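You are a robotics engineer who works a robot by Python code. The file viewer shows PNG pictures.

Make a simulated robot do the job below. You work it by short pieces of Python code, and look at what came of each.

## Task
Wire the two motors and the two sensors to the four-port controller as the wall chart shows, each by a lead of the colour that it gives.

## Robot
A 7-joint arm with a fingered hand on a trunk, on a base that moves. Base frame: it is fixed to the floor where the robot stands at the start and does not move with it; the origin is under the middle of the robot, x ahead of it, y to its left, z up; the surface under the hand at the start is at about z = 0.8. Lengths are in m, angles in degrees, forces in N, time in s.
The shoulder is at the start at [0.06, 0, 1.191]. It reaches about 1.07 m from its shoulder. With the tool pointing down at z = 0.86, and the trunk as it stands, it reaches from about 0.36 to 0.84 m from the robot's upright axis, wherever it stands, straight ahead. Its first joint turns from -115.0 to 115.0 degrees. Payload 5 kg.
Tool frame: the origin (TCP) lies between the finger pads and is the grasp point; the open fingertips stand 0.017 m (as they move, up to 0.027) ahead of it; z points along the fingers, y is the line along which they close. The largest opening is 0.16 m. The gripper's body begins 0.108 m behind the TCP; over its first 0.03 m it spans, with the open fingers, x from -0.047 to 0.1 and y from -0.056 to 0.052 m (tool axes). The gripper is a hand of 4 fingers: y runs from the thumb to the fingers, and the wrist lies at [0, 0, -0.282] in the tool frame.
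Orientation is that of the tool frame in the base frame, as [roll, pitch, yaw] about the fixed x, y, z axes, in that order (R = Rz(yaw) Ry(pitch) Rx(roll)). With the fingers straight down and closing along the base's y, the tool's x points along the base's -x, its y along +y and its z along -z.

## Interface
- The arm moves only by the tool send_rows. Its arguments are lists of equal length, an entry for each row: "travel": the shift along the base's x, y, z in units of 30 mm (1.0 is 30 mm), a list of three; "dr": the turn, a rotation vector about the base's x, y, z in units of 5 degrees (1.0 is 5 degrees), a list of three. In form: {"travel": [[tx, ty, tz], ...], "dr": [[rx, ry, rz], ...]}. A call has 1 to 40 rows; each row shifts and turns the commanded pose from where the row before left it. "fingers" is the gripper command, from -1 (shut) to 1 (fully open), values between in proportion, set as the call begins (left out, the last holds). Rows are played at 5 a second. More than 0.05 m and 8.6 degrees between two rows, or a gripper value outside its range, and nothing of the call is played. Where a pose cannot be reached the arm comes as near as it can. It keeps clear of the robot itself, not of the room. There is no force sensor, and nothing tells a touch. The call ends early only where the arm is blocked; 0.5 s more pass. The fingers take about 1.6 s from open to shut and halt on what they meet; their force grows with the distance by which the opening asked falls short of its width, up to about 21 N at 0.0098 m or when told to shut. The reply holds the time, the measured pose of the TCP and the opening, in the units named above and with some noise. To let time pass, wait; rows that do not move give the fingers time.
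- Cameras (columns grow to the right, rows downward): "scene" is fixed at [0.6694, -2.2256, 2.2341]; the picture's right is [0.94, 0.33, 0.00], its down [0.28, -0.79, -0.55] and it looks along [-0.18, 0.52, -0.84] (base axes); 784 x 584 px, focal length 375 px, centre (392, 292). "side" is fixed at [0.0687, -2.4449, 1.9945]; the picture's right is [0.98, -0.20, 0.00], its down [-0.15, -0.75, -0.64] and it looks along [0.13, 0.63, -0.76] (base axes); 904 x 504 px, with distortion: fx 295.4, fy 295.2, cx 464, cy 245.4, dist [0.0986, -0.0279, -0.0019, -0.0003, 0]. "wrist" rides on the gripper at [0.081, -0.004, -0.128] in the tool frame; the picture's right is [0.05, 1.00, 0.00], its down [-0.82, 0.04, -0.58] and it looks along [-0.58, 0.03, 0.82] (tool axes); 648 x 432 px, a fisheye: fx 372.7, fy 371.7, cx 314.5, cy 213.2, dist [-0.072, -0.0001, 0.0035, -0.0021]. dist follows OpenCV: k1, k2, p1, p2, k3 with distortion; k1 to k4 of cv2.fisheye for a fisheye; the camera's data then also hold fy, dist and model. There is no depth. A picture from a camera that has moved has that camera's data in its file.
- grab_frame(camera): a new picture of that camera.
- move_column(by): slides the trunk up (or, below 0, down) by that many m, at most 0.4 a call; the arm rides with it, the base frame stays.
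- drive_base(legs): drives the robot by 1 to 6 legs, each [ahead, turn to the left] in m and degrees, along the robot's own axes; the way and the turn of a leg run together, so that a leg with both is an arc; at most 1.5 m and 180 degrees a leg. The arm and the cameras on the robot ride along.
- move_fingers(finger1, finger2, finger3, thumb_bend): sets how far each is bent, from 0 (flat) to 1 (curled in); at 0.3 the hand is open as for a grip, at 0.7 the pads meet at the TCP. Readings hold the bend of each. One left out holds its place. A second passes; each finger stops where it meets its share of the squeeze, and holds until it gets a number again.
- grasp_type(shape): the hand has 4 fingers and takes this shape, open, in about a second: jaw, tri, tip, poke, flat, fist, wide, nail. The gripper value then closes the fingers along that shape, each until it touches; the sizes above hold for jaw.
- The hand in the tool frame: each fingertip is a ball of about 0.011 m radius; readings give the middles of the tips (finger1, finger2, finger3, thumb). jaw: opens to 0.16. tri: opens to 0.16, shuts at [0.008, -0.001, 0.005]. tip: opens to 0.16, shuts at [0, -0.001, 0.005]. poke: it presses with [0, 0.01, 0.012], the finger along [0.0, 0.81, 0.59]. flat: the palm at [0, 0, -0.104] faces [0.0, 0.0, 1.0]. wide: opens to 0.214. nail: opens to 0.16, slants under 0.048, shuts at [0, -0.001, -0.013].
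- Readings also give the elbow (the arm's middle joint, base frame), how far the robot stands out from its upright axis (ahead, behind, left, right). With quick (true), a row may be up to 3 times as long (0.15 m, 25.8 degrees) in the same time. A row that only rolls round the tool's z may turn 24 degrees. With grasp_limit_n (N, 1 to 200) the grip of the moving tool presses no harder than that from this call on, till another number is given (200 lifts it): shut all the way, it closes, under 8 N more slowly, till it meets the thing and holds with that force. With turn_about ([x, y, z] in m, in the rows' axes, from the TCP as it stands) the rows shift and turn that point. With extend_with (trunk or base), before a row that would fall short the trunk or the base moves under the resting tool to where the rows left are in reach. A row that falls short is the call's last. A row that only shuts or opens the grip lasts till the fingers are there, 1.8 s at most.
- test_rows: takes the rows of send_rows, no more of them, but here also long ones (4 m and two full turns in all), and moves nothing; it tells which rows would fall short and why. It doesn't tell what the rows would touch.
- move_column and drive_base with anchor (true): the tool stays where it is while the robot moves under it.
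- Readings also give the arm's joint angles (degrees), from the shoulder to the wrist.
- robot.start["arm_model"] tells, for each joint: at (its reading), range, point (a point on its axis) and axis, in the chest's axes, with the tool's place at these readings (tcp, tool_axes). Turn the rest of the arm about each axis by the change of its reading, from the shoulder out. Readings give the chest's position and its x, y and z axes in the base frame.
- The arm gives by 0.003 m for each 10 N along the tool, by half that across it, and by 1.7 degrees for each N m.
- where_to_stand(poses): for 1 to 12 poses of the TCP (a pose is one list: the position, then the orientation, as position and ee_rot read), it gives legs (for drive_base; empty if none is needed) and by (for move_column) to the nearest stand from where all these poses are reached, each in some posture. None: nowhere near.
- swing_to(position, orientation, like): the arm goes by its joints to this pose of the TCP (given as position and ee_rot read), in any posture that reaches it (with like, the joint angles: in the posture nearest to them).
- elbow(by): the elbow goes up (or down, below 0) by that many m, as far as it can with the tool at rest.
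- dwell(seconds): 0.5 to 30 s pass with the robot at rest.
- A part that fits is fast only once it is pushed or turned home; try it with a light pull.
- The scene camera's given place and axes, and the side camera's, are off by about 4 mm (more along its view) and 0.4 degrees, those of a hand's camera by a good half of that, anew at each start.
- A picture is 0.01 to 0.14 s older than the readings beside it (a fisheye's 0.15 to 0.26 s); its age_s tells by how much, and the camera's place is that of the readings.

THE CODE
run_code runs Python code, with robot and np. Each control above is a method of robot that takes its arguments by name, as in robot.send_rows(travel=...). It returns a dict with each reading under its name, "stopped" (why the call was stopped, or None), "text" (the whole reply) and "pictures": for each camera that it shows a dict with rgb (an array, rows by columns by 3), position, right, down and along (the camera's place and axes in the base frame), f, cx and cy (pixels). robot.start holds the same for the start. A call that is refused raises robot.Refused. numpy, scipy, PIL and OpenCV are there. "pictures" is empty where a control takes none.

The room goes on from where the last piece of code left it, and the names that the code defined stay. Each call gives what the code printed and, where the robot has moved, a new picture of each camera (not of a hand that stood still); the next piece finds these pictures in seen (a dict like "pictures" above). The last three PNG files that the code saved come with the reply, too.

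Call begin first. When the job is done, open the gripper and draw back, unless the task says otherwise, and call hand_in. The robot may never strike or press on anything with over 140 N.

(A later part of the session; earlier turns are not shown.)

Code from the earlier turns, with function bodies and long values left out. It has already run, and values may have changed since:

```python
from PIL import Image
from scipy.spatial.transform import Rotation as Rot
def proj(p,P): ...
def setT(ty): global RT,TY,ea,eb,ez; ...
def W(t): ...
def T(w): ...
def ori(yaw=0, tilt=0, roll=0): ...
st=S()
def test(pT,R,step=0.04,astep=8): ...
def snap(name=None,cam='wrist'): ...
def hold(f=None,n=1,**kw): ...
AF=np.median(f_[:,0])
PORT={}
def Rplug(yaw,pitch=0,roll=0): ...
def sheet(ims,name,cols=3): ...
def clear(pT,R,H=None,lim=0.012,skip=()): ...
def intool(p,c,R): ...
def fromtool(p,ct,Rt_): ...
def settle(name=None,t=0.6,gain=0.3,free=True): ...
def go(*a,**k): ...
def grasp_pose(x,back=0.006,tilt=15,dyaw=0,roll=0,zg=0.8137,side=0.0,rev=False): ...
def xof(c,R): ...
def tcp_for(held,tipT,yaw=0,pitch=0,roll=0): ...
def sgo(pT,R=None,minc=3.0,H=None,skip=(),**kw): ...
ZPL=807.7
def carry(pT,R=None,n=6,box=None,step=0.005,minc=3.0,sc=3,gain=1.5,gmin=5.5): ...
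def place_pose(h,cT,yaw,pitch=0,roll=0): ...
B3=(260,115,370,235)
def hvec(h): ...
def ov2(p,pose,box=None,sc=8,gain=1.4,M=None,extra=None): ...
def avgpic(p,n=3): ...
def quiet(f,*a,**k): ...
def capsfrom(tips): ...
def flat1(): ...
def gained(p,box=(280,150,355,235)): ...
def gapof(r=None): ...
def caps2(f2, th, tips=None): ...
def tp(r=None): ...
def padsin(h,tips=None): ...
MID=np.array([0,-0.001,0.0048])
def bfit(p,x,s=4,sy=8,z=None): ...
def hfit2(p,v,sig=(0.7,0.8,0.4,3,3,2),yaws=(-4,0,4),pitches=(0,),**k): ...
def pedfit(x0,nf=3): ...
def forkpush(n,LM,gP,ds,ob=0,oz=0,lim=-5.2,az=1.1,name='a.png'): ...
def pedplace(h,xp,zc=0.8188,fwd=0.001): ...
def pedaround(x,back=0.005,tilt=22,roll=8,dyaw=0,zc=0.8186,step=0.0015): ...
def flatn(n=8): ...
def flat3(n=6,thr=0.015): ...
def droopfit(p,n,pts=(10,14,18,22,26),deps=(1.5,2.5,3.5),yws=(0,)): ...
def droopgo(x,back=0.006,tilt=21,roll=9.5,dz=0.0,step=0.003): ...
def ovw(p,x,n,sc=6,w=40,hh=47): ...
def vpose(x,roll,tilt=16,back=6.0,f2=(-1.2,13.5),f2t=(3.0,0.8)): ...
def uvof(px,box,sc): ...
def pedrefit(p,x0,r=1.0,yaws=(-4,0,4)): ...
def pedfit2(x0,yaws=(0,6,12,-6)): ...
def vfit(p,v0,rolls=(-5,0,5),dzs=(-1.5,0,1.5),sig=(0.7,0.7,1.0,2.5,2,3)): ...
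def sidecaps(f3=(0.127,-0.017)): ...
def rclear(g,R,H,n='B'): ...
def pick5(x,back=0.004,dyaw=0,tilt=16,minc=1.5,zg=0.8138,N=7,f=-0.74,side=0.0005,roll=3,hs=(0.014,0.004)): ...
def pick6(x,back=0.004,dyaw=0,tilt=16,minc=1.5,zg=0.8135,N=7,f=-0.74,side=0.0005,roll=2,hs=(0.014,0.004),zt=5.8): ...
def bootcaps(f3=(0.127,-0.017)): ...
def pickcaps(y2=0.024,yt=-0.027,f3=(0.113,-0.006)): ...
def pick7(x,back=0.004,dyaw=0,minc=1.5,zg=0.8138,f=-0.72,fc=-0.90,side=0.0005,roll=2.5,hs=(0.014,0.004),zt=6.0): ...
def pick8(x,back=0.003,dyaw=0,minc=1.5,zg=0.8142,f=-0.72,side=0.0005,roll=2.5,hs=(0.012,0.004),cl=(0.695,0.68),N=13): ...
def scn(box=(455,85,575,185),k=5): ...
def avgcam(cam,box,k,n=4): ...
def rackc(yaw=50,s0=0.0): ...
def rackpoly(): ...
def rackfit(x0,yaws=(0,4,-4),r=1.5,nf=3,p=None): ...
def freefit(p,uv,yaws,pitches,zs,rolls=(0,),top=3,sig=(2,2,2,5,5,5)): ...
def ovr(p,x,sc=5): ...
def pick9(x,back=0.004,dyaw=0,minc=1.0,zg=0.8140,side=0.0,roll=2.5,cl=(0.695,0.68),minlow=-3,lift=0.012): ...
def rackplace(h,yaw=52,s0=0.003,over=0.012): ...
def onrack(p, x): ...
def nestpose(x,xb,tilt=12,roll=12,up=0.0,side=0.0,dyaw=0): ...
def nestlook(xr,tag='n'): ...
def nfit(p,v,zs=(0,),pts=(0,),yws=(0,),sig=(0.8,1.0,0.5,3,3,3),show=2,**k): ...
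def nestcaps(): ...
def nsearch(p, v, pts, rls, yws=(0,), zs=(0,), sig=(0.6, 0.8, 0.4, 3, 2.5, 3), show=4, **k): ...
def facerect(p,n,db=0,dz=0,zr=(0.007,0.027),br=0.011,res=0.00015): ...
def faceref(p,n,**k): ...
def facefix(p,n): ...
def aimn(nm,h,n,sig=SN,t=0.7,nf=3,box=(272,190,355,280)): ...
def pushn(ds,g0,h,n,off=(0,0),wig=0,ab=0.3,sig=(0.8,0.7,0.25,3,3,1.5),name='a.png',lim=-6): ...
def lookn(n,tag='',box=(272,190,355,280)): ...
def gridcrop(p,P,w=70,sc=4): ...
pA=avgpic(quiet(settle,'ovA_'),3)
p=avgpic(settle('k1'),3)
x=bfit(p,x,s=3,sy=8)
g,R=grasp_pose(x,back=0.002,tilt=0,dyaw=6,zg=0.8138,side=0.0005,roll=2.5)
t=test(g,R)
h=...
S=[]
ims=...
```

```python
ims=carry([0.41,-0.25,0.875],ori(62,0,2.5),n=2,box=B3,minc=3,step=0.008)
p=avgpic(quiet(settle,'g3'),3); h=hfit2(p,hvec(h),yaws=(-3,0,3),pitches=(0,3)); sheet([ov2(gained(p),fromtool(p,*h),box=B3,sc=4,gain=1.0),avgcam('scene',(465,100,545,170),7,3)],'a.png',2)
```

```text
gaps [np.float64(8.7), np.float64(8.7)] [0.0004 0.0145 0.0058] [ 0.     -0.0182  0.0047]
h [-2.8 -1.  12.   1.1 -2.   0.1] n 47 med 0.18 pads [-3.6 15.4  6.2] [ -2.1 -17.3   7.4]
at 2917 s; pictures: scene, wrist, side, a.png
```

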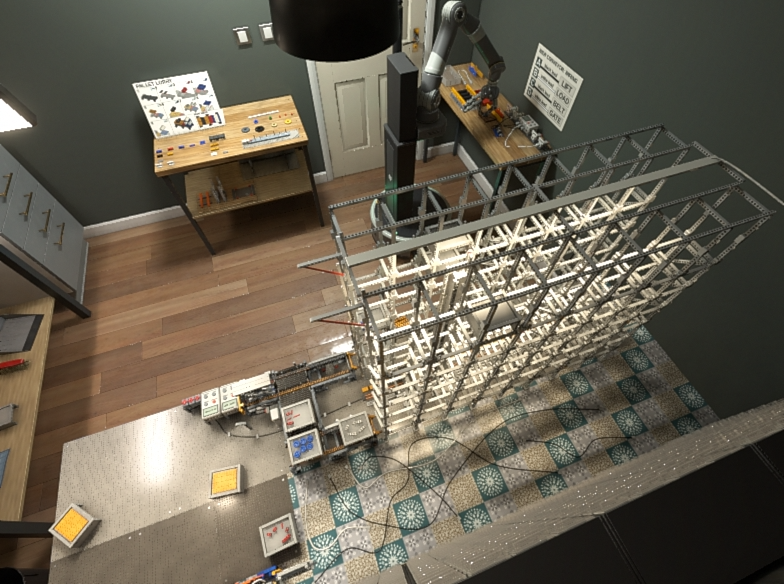

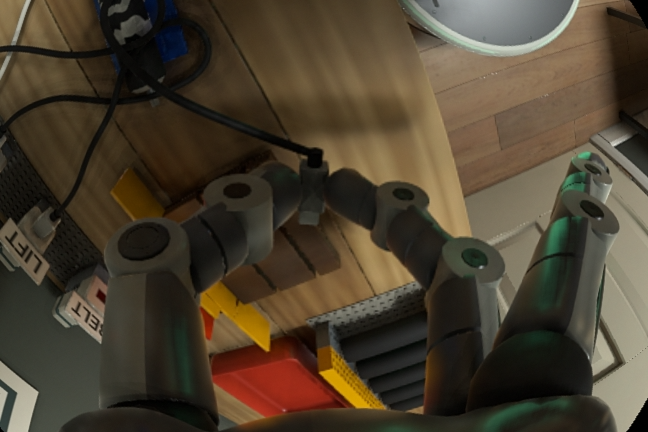

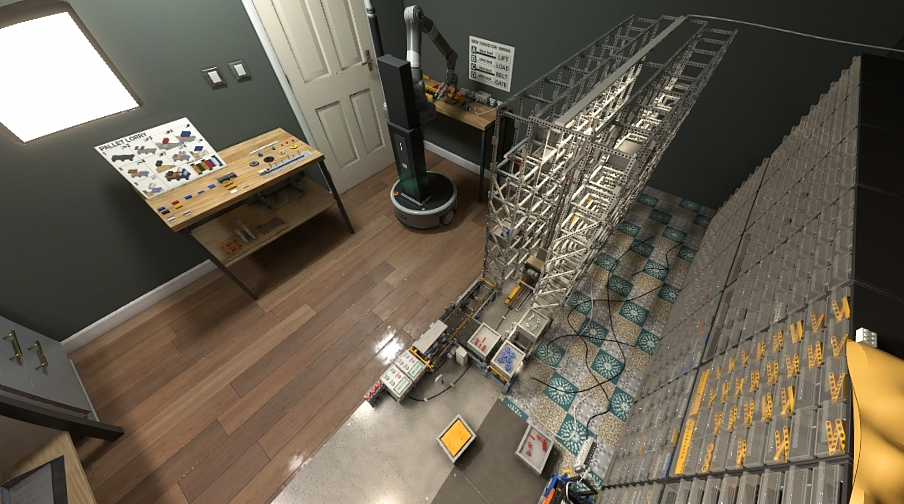

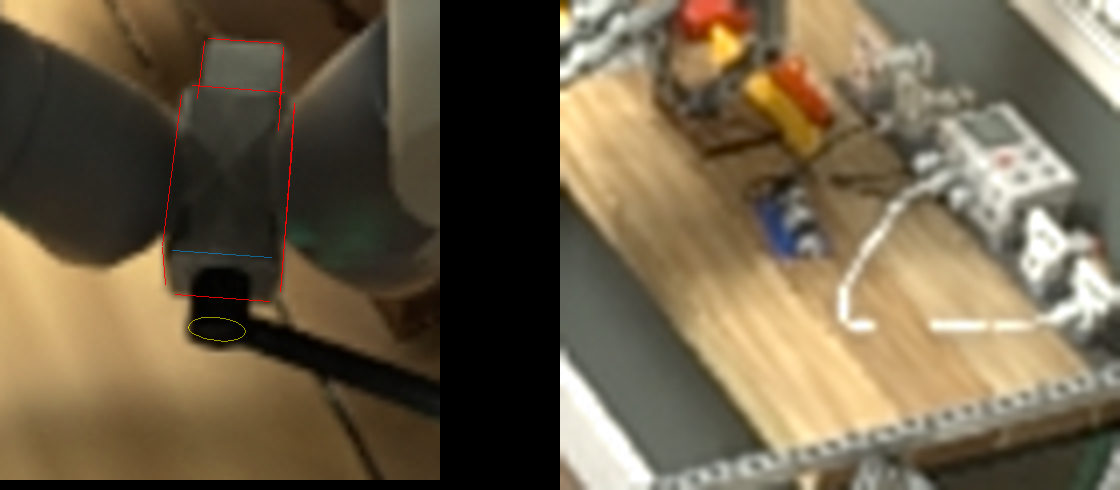

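```python
cb=np.array([0.579,-0.4255,0.837]); S=[]
for pos,yw in (([0.38,-0.27,0.96],85),([0.35,-0.275,0.985],88)):
    g=np.array(pos); bt=g+T(ori(yw,0,2.5)@(h[0]+h[1]@np.array([-0.01685,0,0]))); print('span',round(np.linalg.norm(bt-cb),3))
    carry(pos,ori(yw,0,2.5),n=1,box=B3,minc=3,step=0.006); S.append(Image.fromarray(gained(snap())['rgb'].astype(np.uint8)).crop((0,0,450,300)).resize((900,600)))
    if not carry.ok: break
sheet(S,'c.png',2)
```

```text
span 0.269
gaps [np.float64(8.8)] [0.0004 0.0145 0.0058] [ 0.     -0.0183  0.0052]
span 0.3
gaps [np.float64(8.8)] [0.0004 0.0145 0.0058] [ 0.     -0.0183  0.0052]
at 2923 s; pictures: scene, wrist, side, c.png
```

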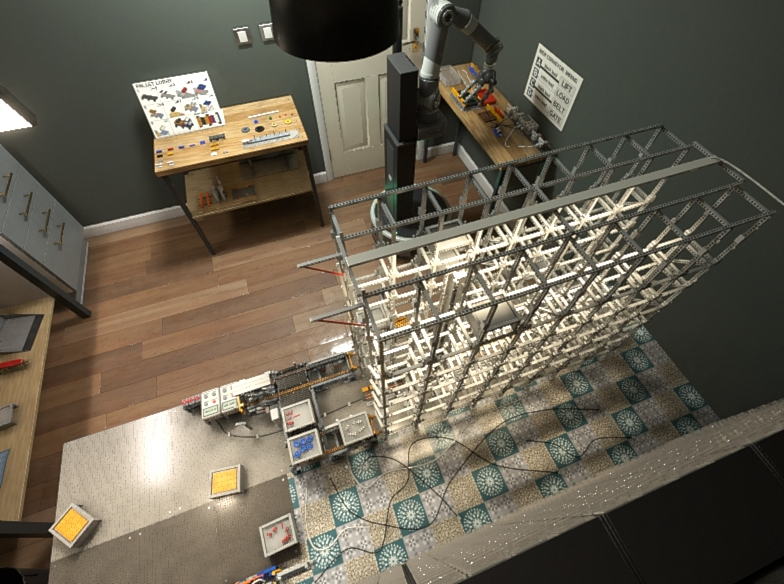

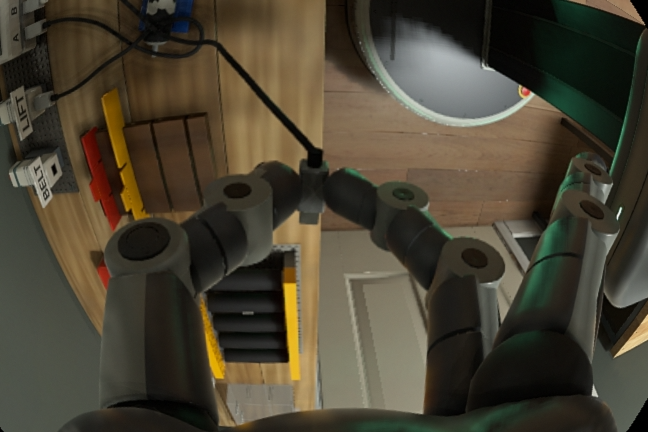

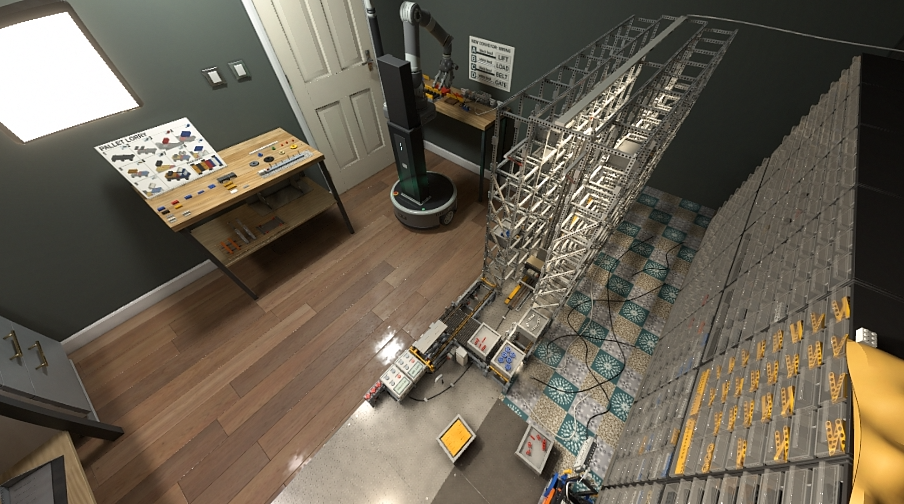

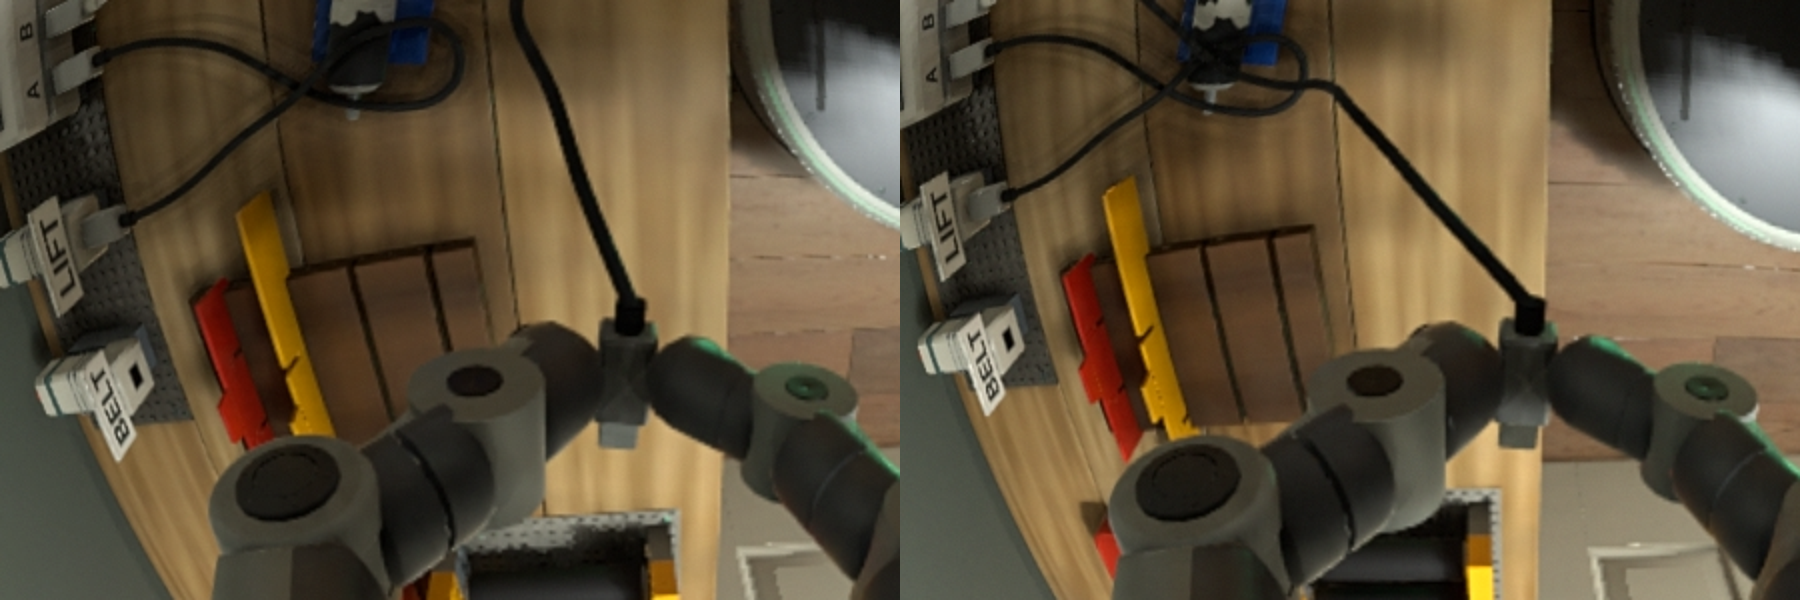

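```python
ims=carry([0.375,-0.30,0.90],ori(80,0,2.5),n=1,box=B3,minc=3,step=0.008); assert carry.ok
ims+=carry([0.40,-0.27,0.86],ori(70,0,2.5),n=1,box=B3,minc=3,step=0.008); assert carry.ok
p=avgpic(quiet(settle,'g3'),3); h=hfit2(p,hvec(h),yaws=(-2,0,2),pitches=(0,)); Image.fromarray(gained(p)['rgb'].astype(np.uint8)).crop((0,0,450,300)).resize((900,600)).save('c.png')
x,hh=rackplace(h,yaw=54,s0=-0.0015,over=0.004); sheet(rackplace.ims+[rackfit.im],'a.png',3)
```

```text
gaps [np.float64(8.8)] [0.0004 0.0145 0.0058] [ 0.     -0.0183  0.0052]
gaps [np.float64(8.8)] [0.0004 0.0145 0.0058] [ 0.     -0.0183  0.0052]
h [-2.9 -0.9 12.2  0.4 -1.7 -0.1] n 45 med 0.18 pads [-3.7 15.3  6.4] [ -2.3 -17.4   7. ]
clear {'th/pallet': 5.7, 'f2/pallet': 7.8}
gaps [np.float64(8.8)] [0.0004 0.0145 0.0058] [ 0.     -0.0183  0.0052]
15.6 [0.02, 0.66, 0.01, 0.66]
[ 442.4 -246.2  820.1   53.9   -0.1   -0.1] n 40 med 0.14 h [-0.4 -1.8 11.4  0.9 -2.   0.4] [-1.  20.1  5.2] [  1.1 -19.4   7.7] dev [-2.4  0.4 -0.5]
at 2935 s; pictures: scene, wrist, side, c.png, a.png
```

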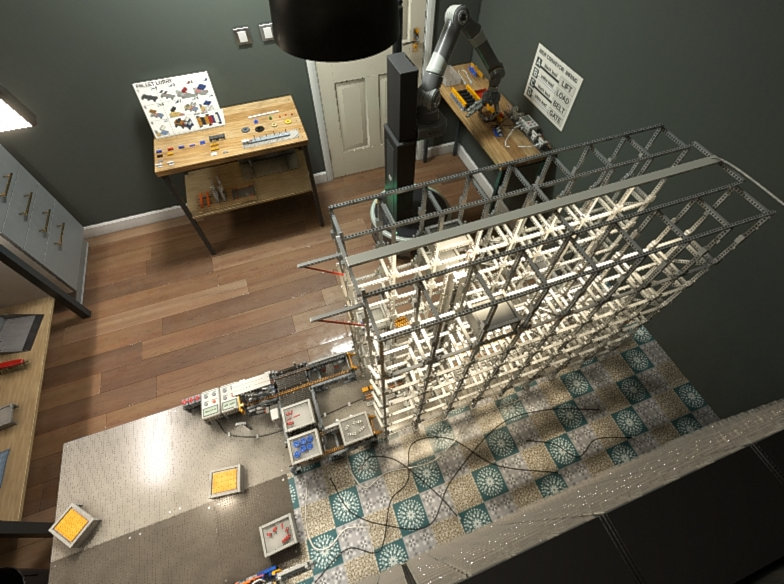

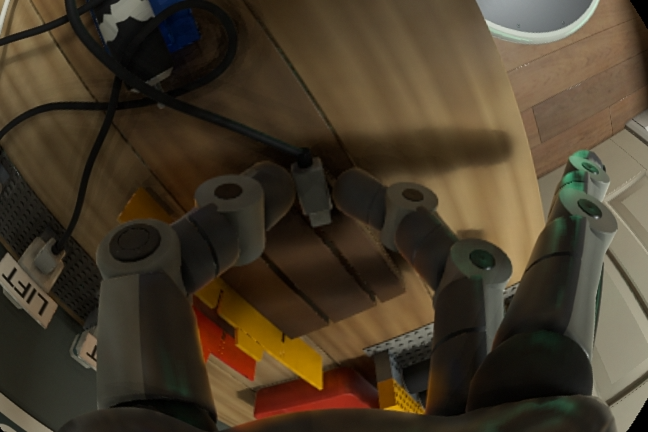

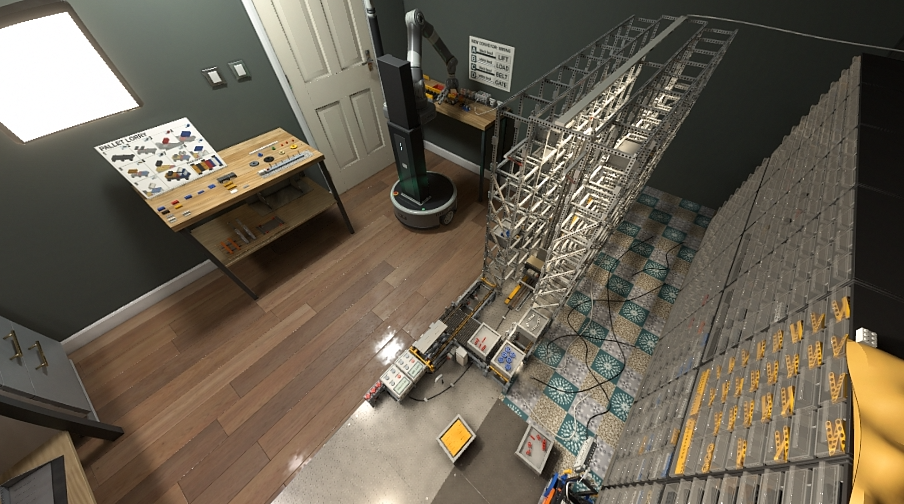

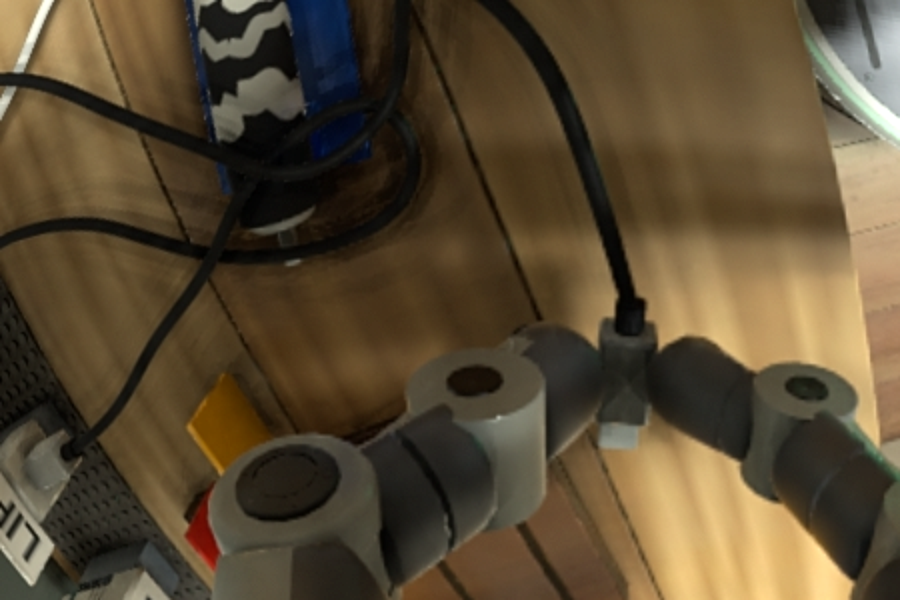

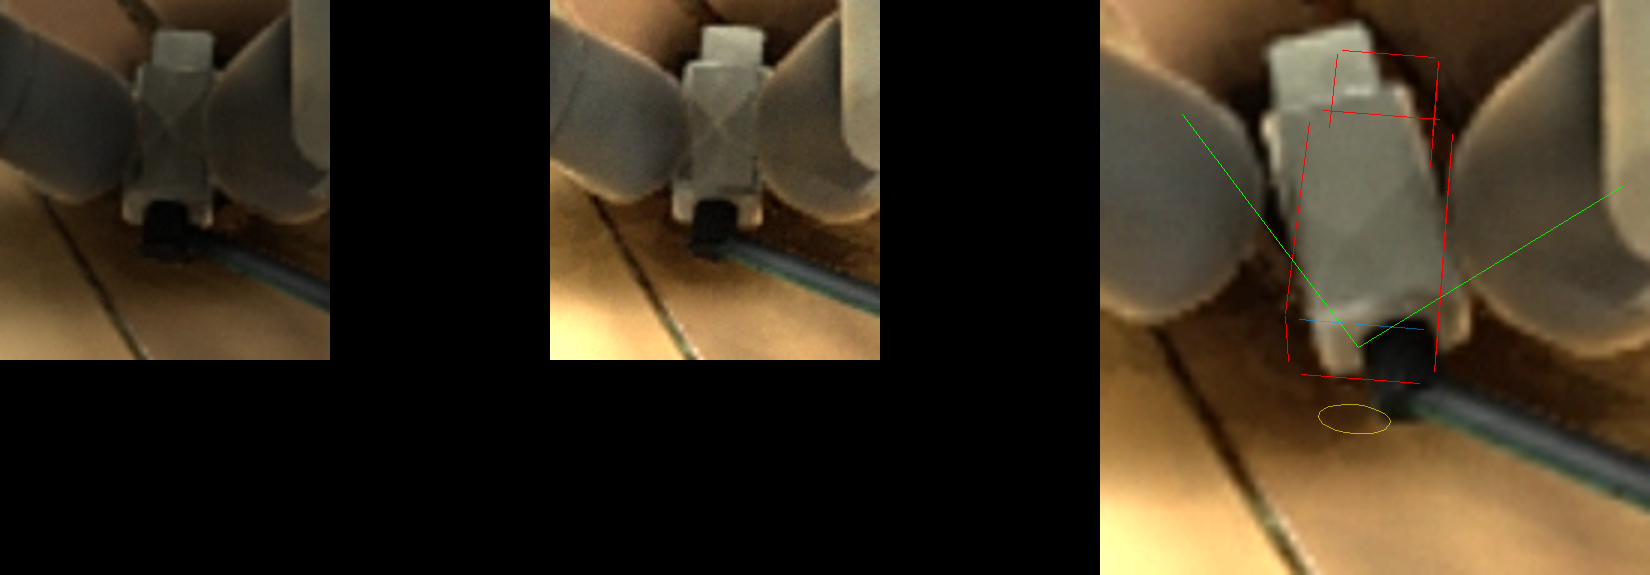

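```python
p=rackfit.p; x=freefit(p,(311,185),(68,73),(0,4),(820,),top=3,sig=(1.2,1.2,0.3,4,2,2)); ovr(p,x).save('a.png'); hh=intool(p,W(x[:3]/1000),Rplug(*x[3:])); print(np.round(hvec(hh),1),*padsin(hh))
def sidepose(x,back,up,tilt,roll,yaw):
    c=T(W(np.array(x[:3])/1000)+Rplug(x[3],x[4])@np.array([-back,0,up])); Rh=ori(yaw,tilt,roll); return c-T(Rh@MID),Rh
Hs=caps2([(0.0185,0.006),(0.0375,-0.0135),(0.053,-0.0505)],[(-0.0205,0.004),(-0.031,-0.0215),(-0.054,-0.0535)]); Hc=sidecaps()
for yaw in (56,62,68):
  for bk in (0.006,0.0075):
    for up in (0.0,0.002):
        g,R=sidepose(x,bk,up,10,4,yaw); print(yaw,bk,up,clear(g,R,Hs,lim=0.003),clear(g,R,Hc,lim=0.003))
for tl,rl in ((10,4),(5,4),(15,8)):
  for d in (-0.004,0.004,0.009):
    xs=np.r_[(AF+d-0.01895)*1000,PORT['BELT'][1:]*1000,0,0,0]; g,R=sidepose(xs,0.0065,0.001,tl,rl,0); print(tl,rl,d,clear(g,R,Hc,lim=0.004))
```

```text
s 152 n 46 [ 443.1 -244.   820.    72.9    3.5   -0.5]
  s 151 n 46 [ 443.1 -244.   820.    72.9    3.4   -0.5]
  s 148 n 46 [ 443.1 -244.   820.1   72.8    3.1   -0.4]
[-2.6 -1.2 11.4  4.8 16.8  1.1] [ 3.6 19.4  5.1] [ -7.1 -18.8   8.1]
56 0.006 0.0 {'f2/pallet': 1.9, 'th/pallet': -1.0} {'f2/pallet': -0.9, 'th/pallet': -3.0}
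56 0.006 0.002 {'f2/pallet': 2.9, 'th/pallet': 0.1} {'f2/pallet': 0.3, 'th/pallet': -1.7}
56 0.0075 0.0 {'f2/pallet': 2.4, 'th/pallet': 0.2} {'f2/pallet': -0.5, 'th/pallet': -1.8}
56 0.0075 0.002 {'th/pallet': 1.2} {'f2/pallet': 0.6, 'th/pallet': -0.7}
62 0.006 0.0 {'f2/pallet': 3.0, 'th/pallet': -2.5} {'f2/pallet': -0.1, 'th/pallet': -4.1}
62 0.006 0.002 {'th/pallet': -1.3} {'f2/pallet': 1.0, 'th/pallet': -2.6}
62 0.0075 0.0 {'th/pallet': -1.3} {'f2/pallet': 0.3, 'th/pallet': -3.0}
62 0.0075 0.002 {'th/pallet': -0.2} {'f2/pallet': 1.4, 'th/pallet': -1.7}
68 0.006 0.0 {'th/pallet': -4.0} {'f2/pallet': 0.6, 'th/pallet': -5.2}
68 0.006 0.002 {'th/pallet': -2.7} {'f2/pallet': 1.7, 'th/pallet': -3.5}
68 0.0075 0.0 {'th/pallet': -2.9} {'f2/pallet': 1.1, 'th/pallet': -4.2}
68 0.0075 0.002 {'th/pallet': -1.7} {'f2/pallet': 2.1, 'th/pallet': -2.7}
10 4 -0.004 {}
10 4 0.004 {}
10 4 0.009 {}
5 4 -0.004 {}
5 4 0.004 {}
5 4 0.009 {}
15 8 -0.004 {}
15 8 0.004 {}
15 8 0.009 {}
at 2935 s; pictures: a.png
```

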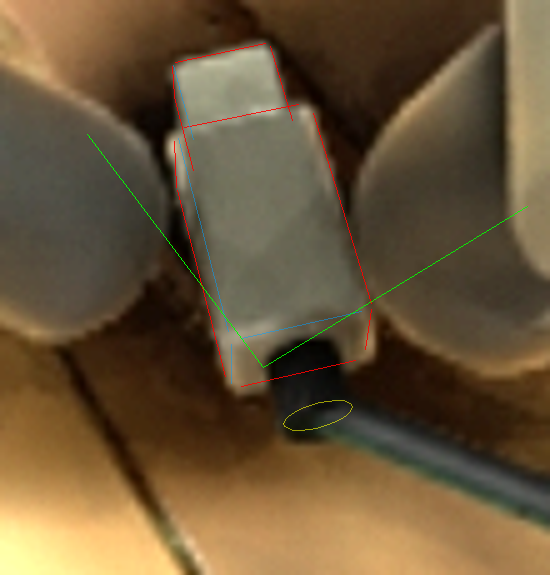

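```python
hold(-0.96,1,grasp_limit_n=5); print(tp(),gapof())
p=avgpic(quiet(settle,'g',gain=0),2); h=hfit2(p,[-2.6,0,11.4,2,4,1],yaws=(-4,0,4),pitches=(0,)); ims=[ov2(gained(p),fromtool(p,*h),box=B3,sc=4,gain=1.0)]
x=xof(*fromtool(p,*h)); print(np.round(x,1)); e=T(p['tcp']-st.p)
c=rackc(44,-0.004)+0.0008*np.array([0.707,-0.707,0]); g,R=place_pose(h,c,44); 
Rz=RT@Rot.from_euler('z',44-x[3],degrees=True).as_matrix()@RT.T; R=Rz@st.R; g=c-T(R@h[0])-np.clip(e,-0.0015,0.0015); g[2]=T(st.p)[2]
go(g+[0,0,0.0008],R,step=0.001,astep=1.5); go(g,R,step=0.001)
p=avgpic(quiet(settle,'g',gain=0),2); h=hfit2(p,hvec(h),yaws=(-3,0,3),pitches=(0,)); x=xof(*fromtool(p,*h)); print(np.round(x,1),tp()); ims.append(ovr(p,x,4)); sheet(ims,'a.png',3)
```

```text
f2 [14.1  6.5] th [-18.4   4.1] dist 32.6 ang 4.2 bend [0.12, 0.68, 0.1, 0.67] 8.5
h [-1.5 -0.6 11.6  4.8  4.8  1.9] n 43 med 0.15 pads [ 0.2 14.9  4.7] [ -2.4 -17.4   8.2]
[ 442.  -244.6  819.8   60.8    3.8    1. ]
h [-1.7 -0.6 11.6  4.6  4.6  2. ] n 40 med 0.05 pads [ 0.  14.9  4.7] [ -2.5 -17.4   8.2]
[ 443.6 -248.1  820.2   44.1    3.4    1.4] f2 [14.1  6.5] th [-18.4   4.1] dist 32.6 ang 4.2 bend [0.23, 0.68, 0.22, 0.67]
at 2941 s; pictures: scene, wrist, side, a.png
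```

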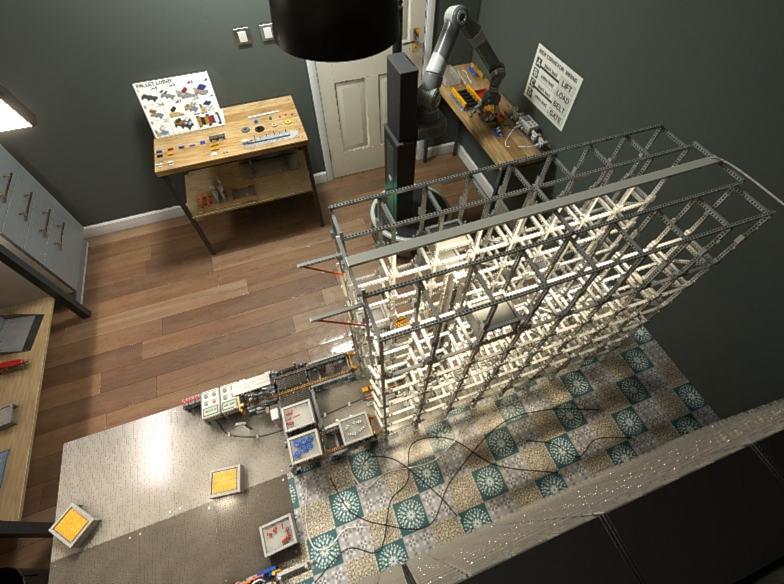

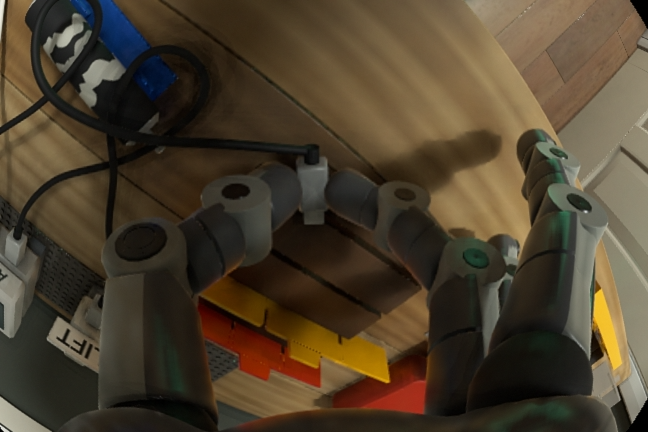

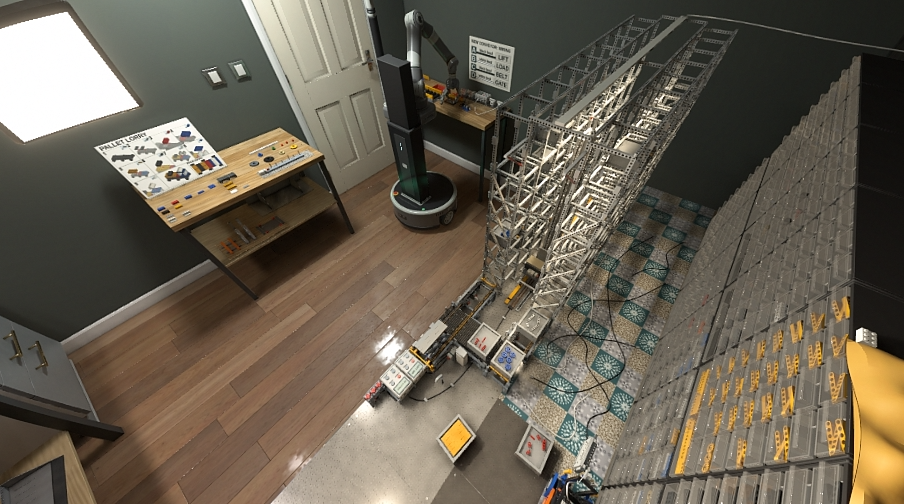

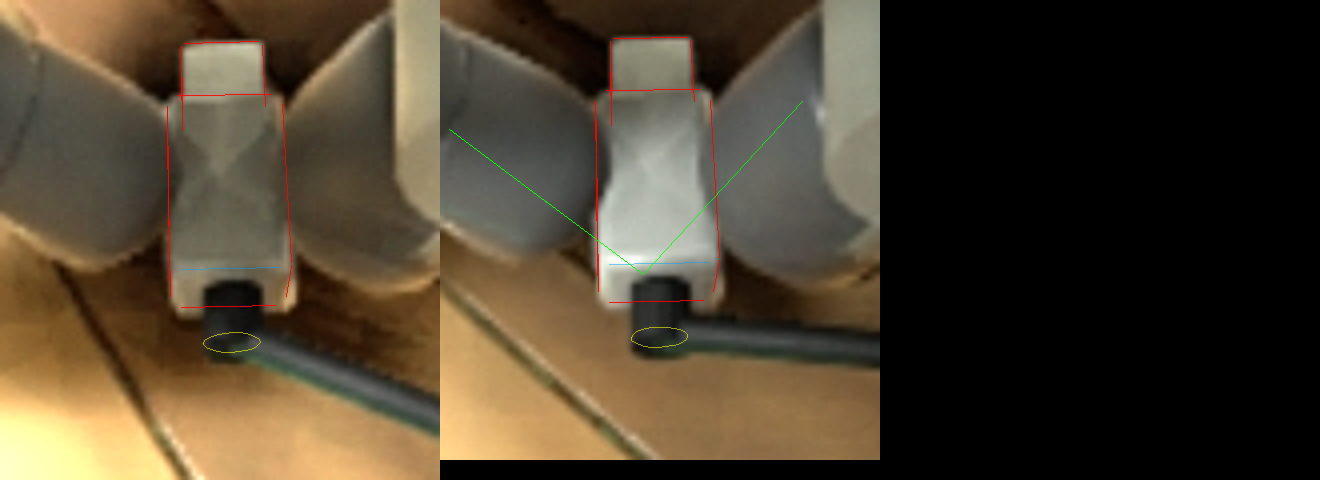

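```python
hold(-0.82,3,grasp_limit_n=200); print(tp(),gapof())
p=avgpic(quiet(settle,'g',gain=0),3); x=freefit(p,proj(p,W(x[:3]/1000)),(46,52,58),(0,4),(820,),top=2,sig=(1.2,1.2,0.3,4,3,2)); ovr(p,x).save('a.png'); hh=intool(p,W(x[:3]/1000),Rplug(*x[3:])); print(np.round(hvec(hh),1),*padsin(hh))
for yaw in (42,48,54):
    g,R=sidepose(x,0.006,0.002,6,3,yaw); print(yaw,clear(g,R,Hs,lim=0.003),clear(g,R,Hc,lim=0.003))
```

```text
f2 [14.9  5.7] th [-20.1   4.1] dist 35.0 ang 2.6 bend [0.23, 0.68, 0.22, 0.66] 11.0
  s 162 n 47 [ 443.8 -248.2  820.1   44.2    2.9    1.2]
  s 158 n 47 [ 443.8 -248.1  820.1   44.1    3.     1. ]
[-1.7 -0.6 11.8  4.1  4.6  1.8] [-0.6 16.4  5. ] [ -2.5 -17.4   9.4]
42 {'f2/pallet': 1.7} {'f2/pallet': -0.3, 'th/pallet': 2.7}
48 {'f2/pallet': 3.0} {'f2/pallet': 0.6, 'th/pallet': 1.8}
54 {'th/pallet': 2.8} {'f2/pallet': 1.6, 'th/pallet': 0.8}
at 2942 s; pictures: scene, wrist, side, a.png
```

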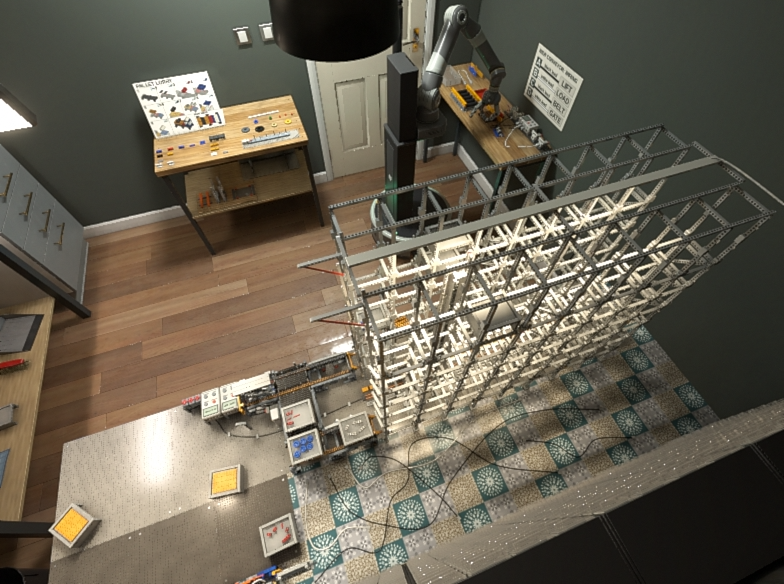

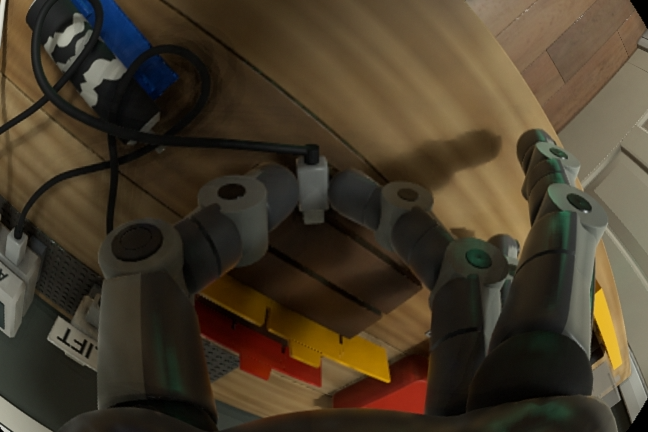

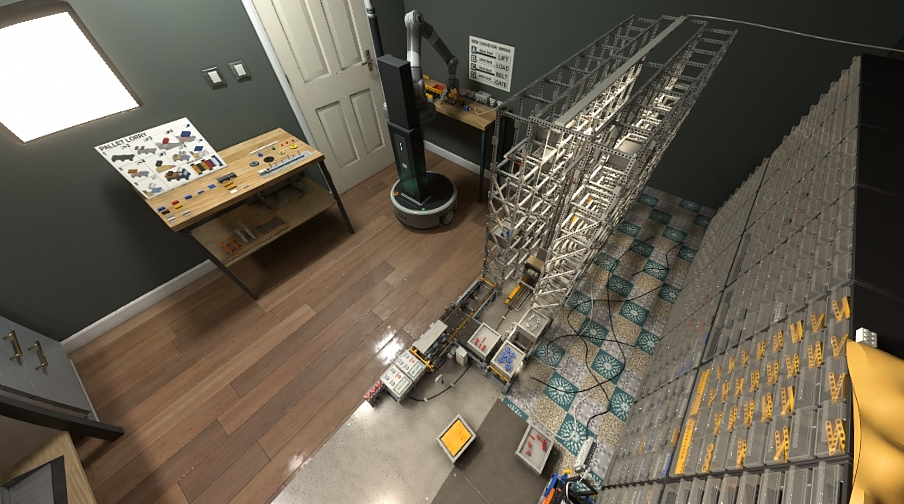

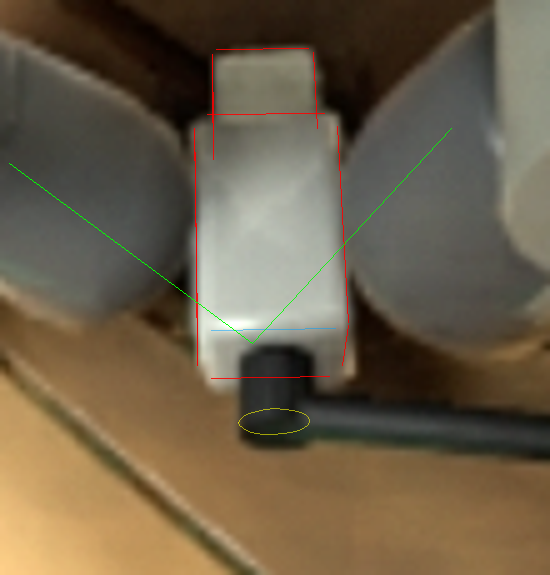

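```python
hold(-0.795,3); print(tp(),gapof())
p=avgpic(quiet(settle,'g',gain=0),2); x=freefit(p,proj(p,W(x[:3]/1000)),(45,52,58),(0,),(820,),top=1,sig=(1.2,1.2,0.3,4,3,2)); ims=[ovr(p,x,4)]; e=T(p['tcp']-st.p)
yaw=float(np.clip(x[3]-3,44,53)); g,R=sidepose(x,0.006,0.0018,6,4,yaw); go(g-np.clip(e*0.6,-0.001,0.001),R,step=0.001,astep=1.5)
p=avgpic(quiet(settle,'g',gain=0),2); x=freefit(p,proj(p,W(x[:3]/1000)),(x[3]-3,x[3]+3,x[3]+9),(0,5),(820,),top=2,sig=(1.2,1.2,0.3,4,3,2)); ims.append(ovr(p,x,4)); hh=intool(p,W(x[:3]/1000),Rplug(*x[3:])); print(np.round(hvec(hh),1),*padsin(hh),np.round(p['dev'],1)); sheet(ims,'a.png',3)
```

```text
f2 [16.9  5.1] th [-20.5   4.1] dist 37.4 ang 1.5 bend [0.23, 0.67, 0.22, 0.66] 13.4
  s 169 n 58 [ 443.4 -248.9  820.    50.6    2.7   -2.4]
  s 105 n 37 [ 441.3 -250.6  819.8   59.6    0.4   -2.3]
  s 104 n 40 [ 442.3 -248.5  820.    57.2   10.6   -2.1]
[-3.  -1.   7.3 -6.5 12.5 -6.5] [ 0.7 19.2  3.4] [ -7.6 -19.1   0.5] [-1.6  0.7  1. ]
at 2947 s; pictures: scene, wrist, side, a.png
```

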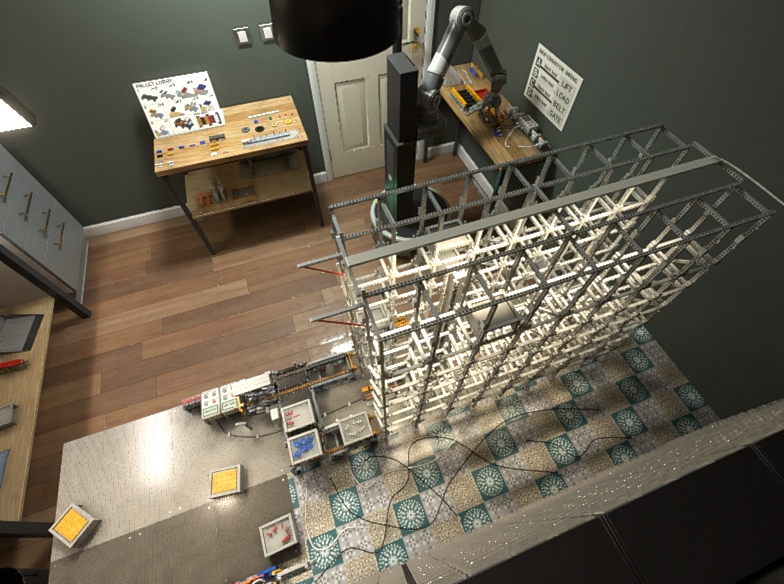

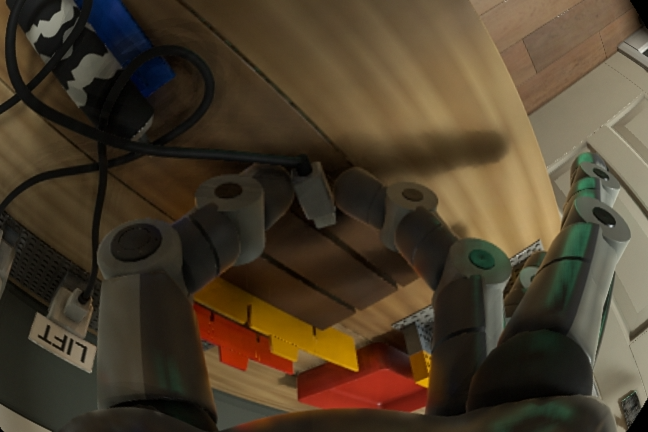

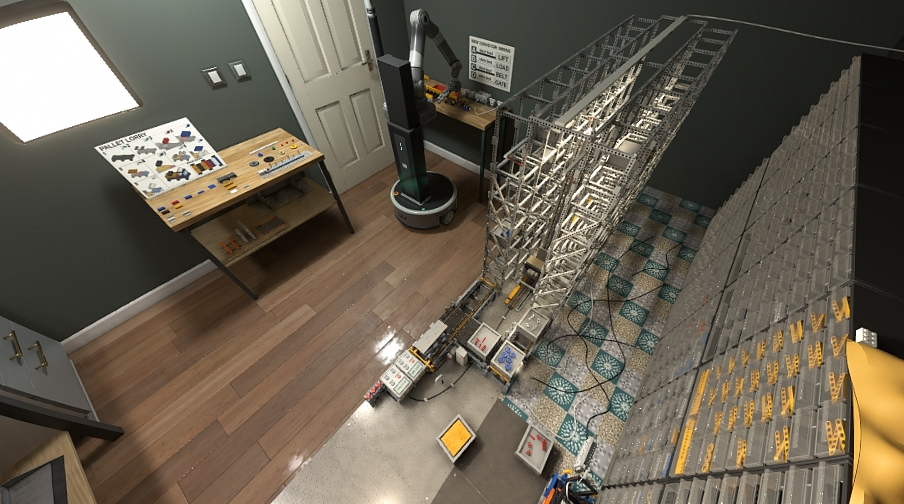

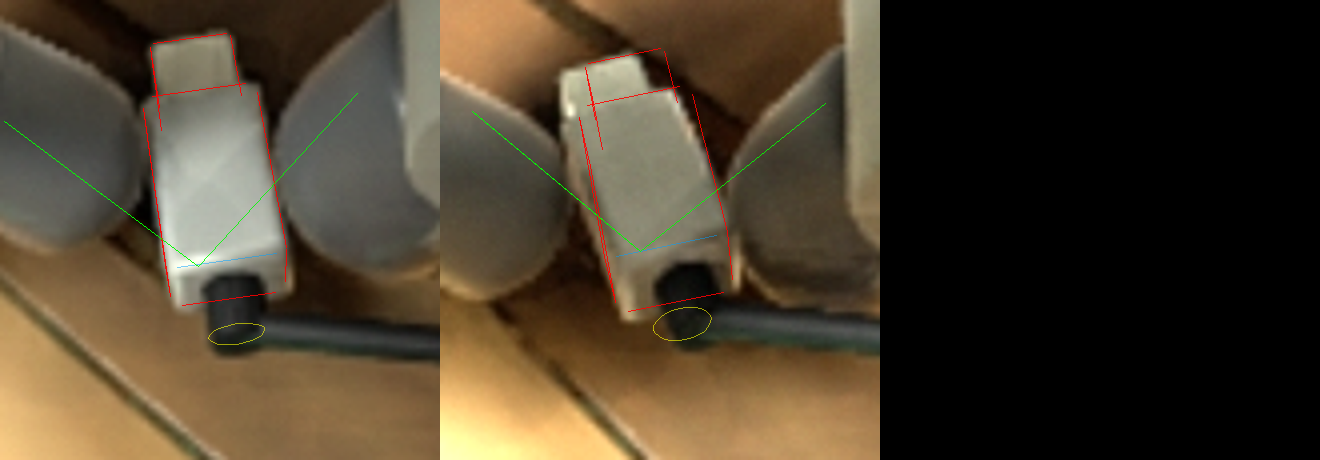

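```python
go(T(st.p),RT@Rot.from_euler('z',5,degrees=True).as_matrix()@RT.T@st.R,step=0.001,astep=1.5)
hold(-0.96,1,grasp_limit_n=9); st.last=robot.move_fingers(finger1=0,finger3=0); print(tp(),gapof())
go(T(st.p)+[0,0,0.005],step=0.001)
p=avgpic(quiet(settle,'g',gain=0),3); h=hfit2(p,[-3.5,0,7.2,-5,4,-4],yaws=(-4,0,4,8),pitches=(-4,0,4)); ov2(gained(p),fromtool(p,*h),box=B3,sc=6,gain=1.0).save('a.png'); print(tp())
```

```text
f2 [14.   5.8] th [-16.8   3.8] dist 30.9 ang 3.7 bend [0.04, 0.68, 0.08, 0.67] 6.8
h [-3.2 -0.2  7.1 -4.7  5.2 -3.6] n 37 med 0.19 pads [-2.2 14.3  1.9] [ -5.2 -16.4   2. ]
f2 [14.   5.8] th [-16.8   3.8] dist 30.9 ang 3.7 bend [0.04, 0.68, 0.08, 0.67]
at 2952 s; pictures: scene, wrist, side, a.png
```

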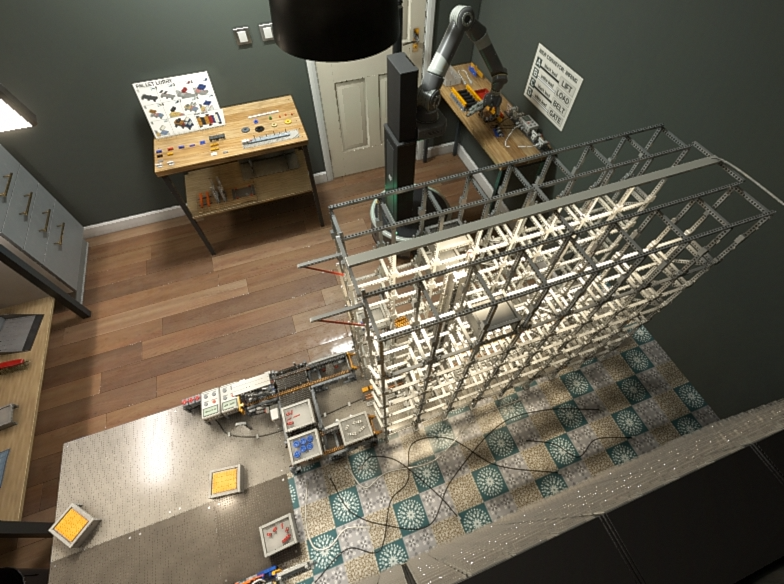

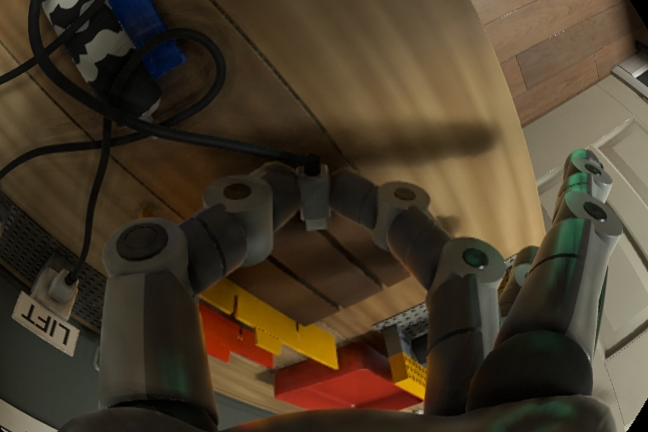

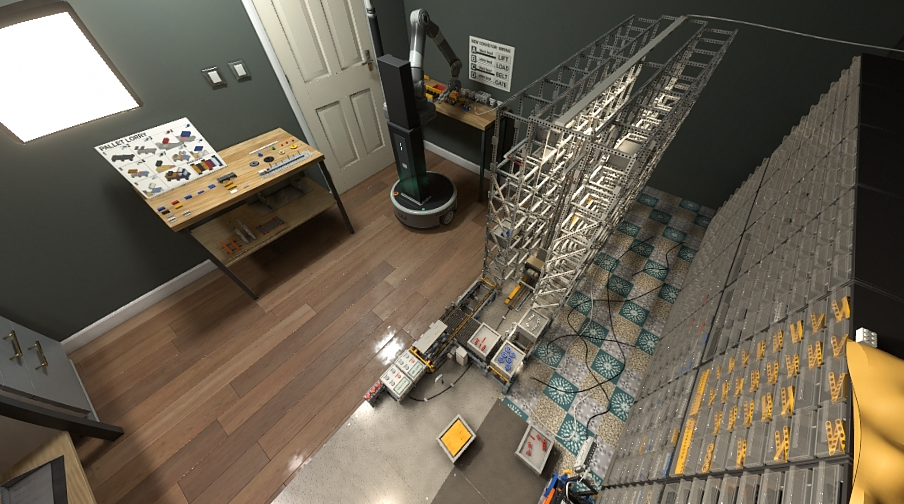

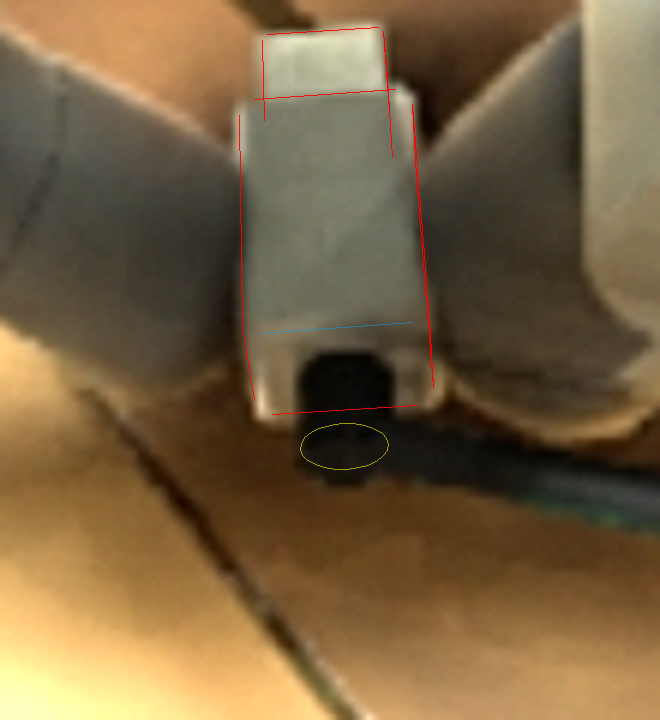

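```python
hold(None,1,grasp_limit_n=13); quiet(flat3,3); st.last=robot.move_fingers(finger1=0); print(tp())
Hn=capsfrom(st.last['fingertips'])
for d in (-0.008,-0.003,0.004,0.0095):
    g,R=tcp_for(h,PORT['BELT']+[d,0,0]); print(d,np.round(g,4),clear(g,R,Hc,lim=0.006),clear(g,R,Hn,lim=0.006))
ims=carry(T(st.p)+[0,0,0.10],n=1,box=B3,minc=0,gmin=2,step=0.01); S=[]
for pos,yw in (([0.52,-0.225,0.94],25),([0.595,-0.222,0.925],0),([0.595,-0.222,0.885],0)):
    g,R=tcp_for(h,pos,yaw=yw); ims+=carry(g,R,n=1,box=B3,minc=3,gmin=2,step=0.01); S.append(Image.fromarray(gained(snap())['rgb'].astype(np.uint8)).rotate(180))
sheet(S,'c.png',3); sheet(ims,'a.png',5)
```

```text
f2 [14.   5.8] th [-16.8   3.8] dist 30.9 ang 3.7 bend [0.0, 0.68, 0.01, 0.67]
-0.008 [ 0.5756 -0.2218  0.8427] {'th/red': 3.4} {'th/red': 2.4}
-0.003 [ 0.5806 -0.2218  0.8427] {} {}
0.004 [ 0.5876 -0.2218  0.8427] {'f2/BELT': 5.9} {'f2/BELT': 5.9}
0.0095 [ 0.5931 -0.2218  0.8427] {'f2/BELT': 0.4, 'th/BELT': 2.6, 'f2/BELTlab': 0.9, 'th/BELTlab': 4.4} {'f2/BELT': 0.4, 'th/BELT': 1.7, 'f2/BELTlab': 0.9, 'th/BELTlab': 3.4}
clear {'f2/pallet': 4.1, 'th/pallet': 3.9}
gaps [np.float64(6.8)] [0.0002 0.014  0.0058] [ 0.0003 -0.0168  0.0038]
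gaps [np.float64(6.8)] [0.0002 0.014  0.0058] [ 0.0003 -0.0168  0.0038]
gaps [np.float64(6.8)] [0.0002 0.014  0.0058] [ 0.0003 -0.0168  0.0038]
gaps [np.float64(6.8)] [0.0002 0.014  0.0058] [ 0.0003 -0.0168  0.0038]
at 2968 s; pictures: scene, wrist, side, c.png, a.png
```

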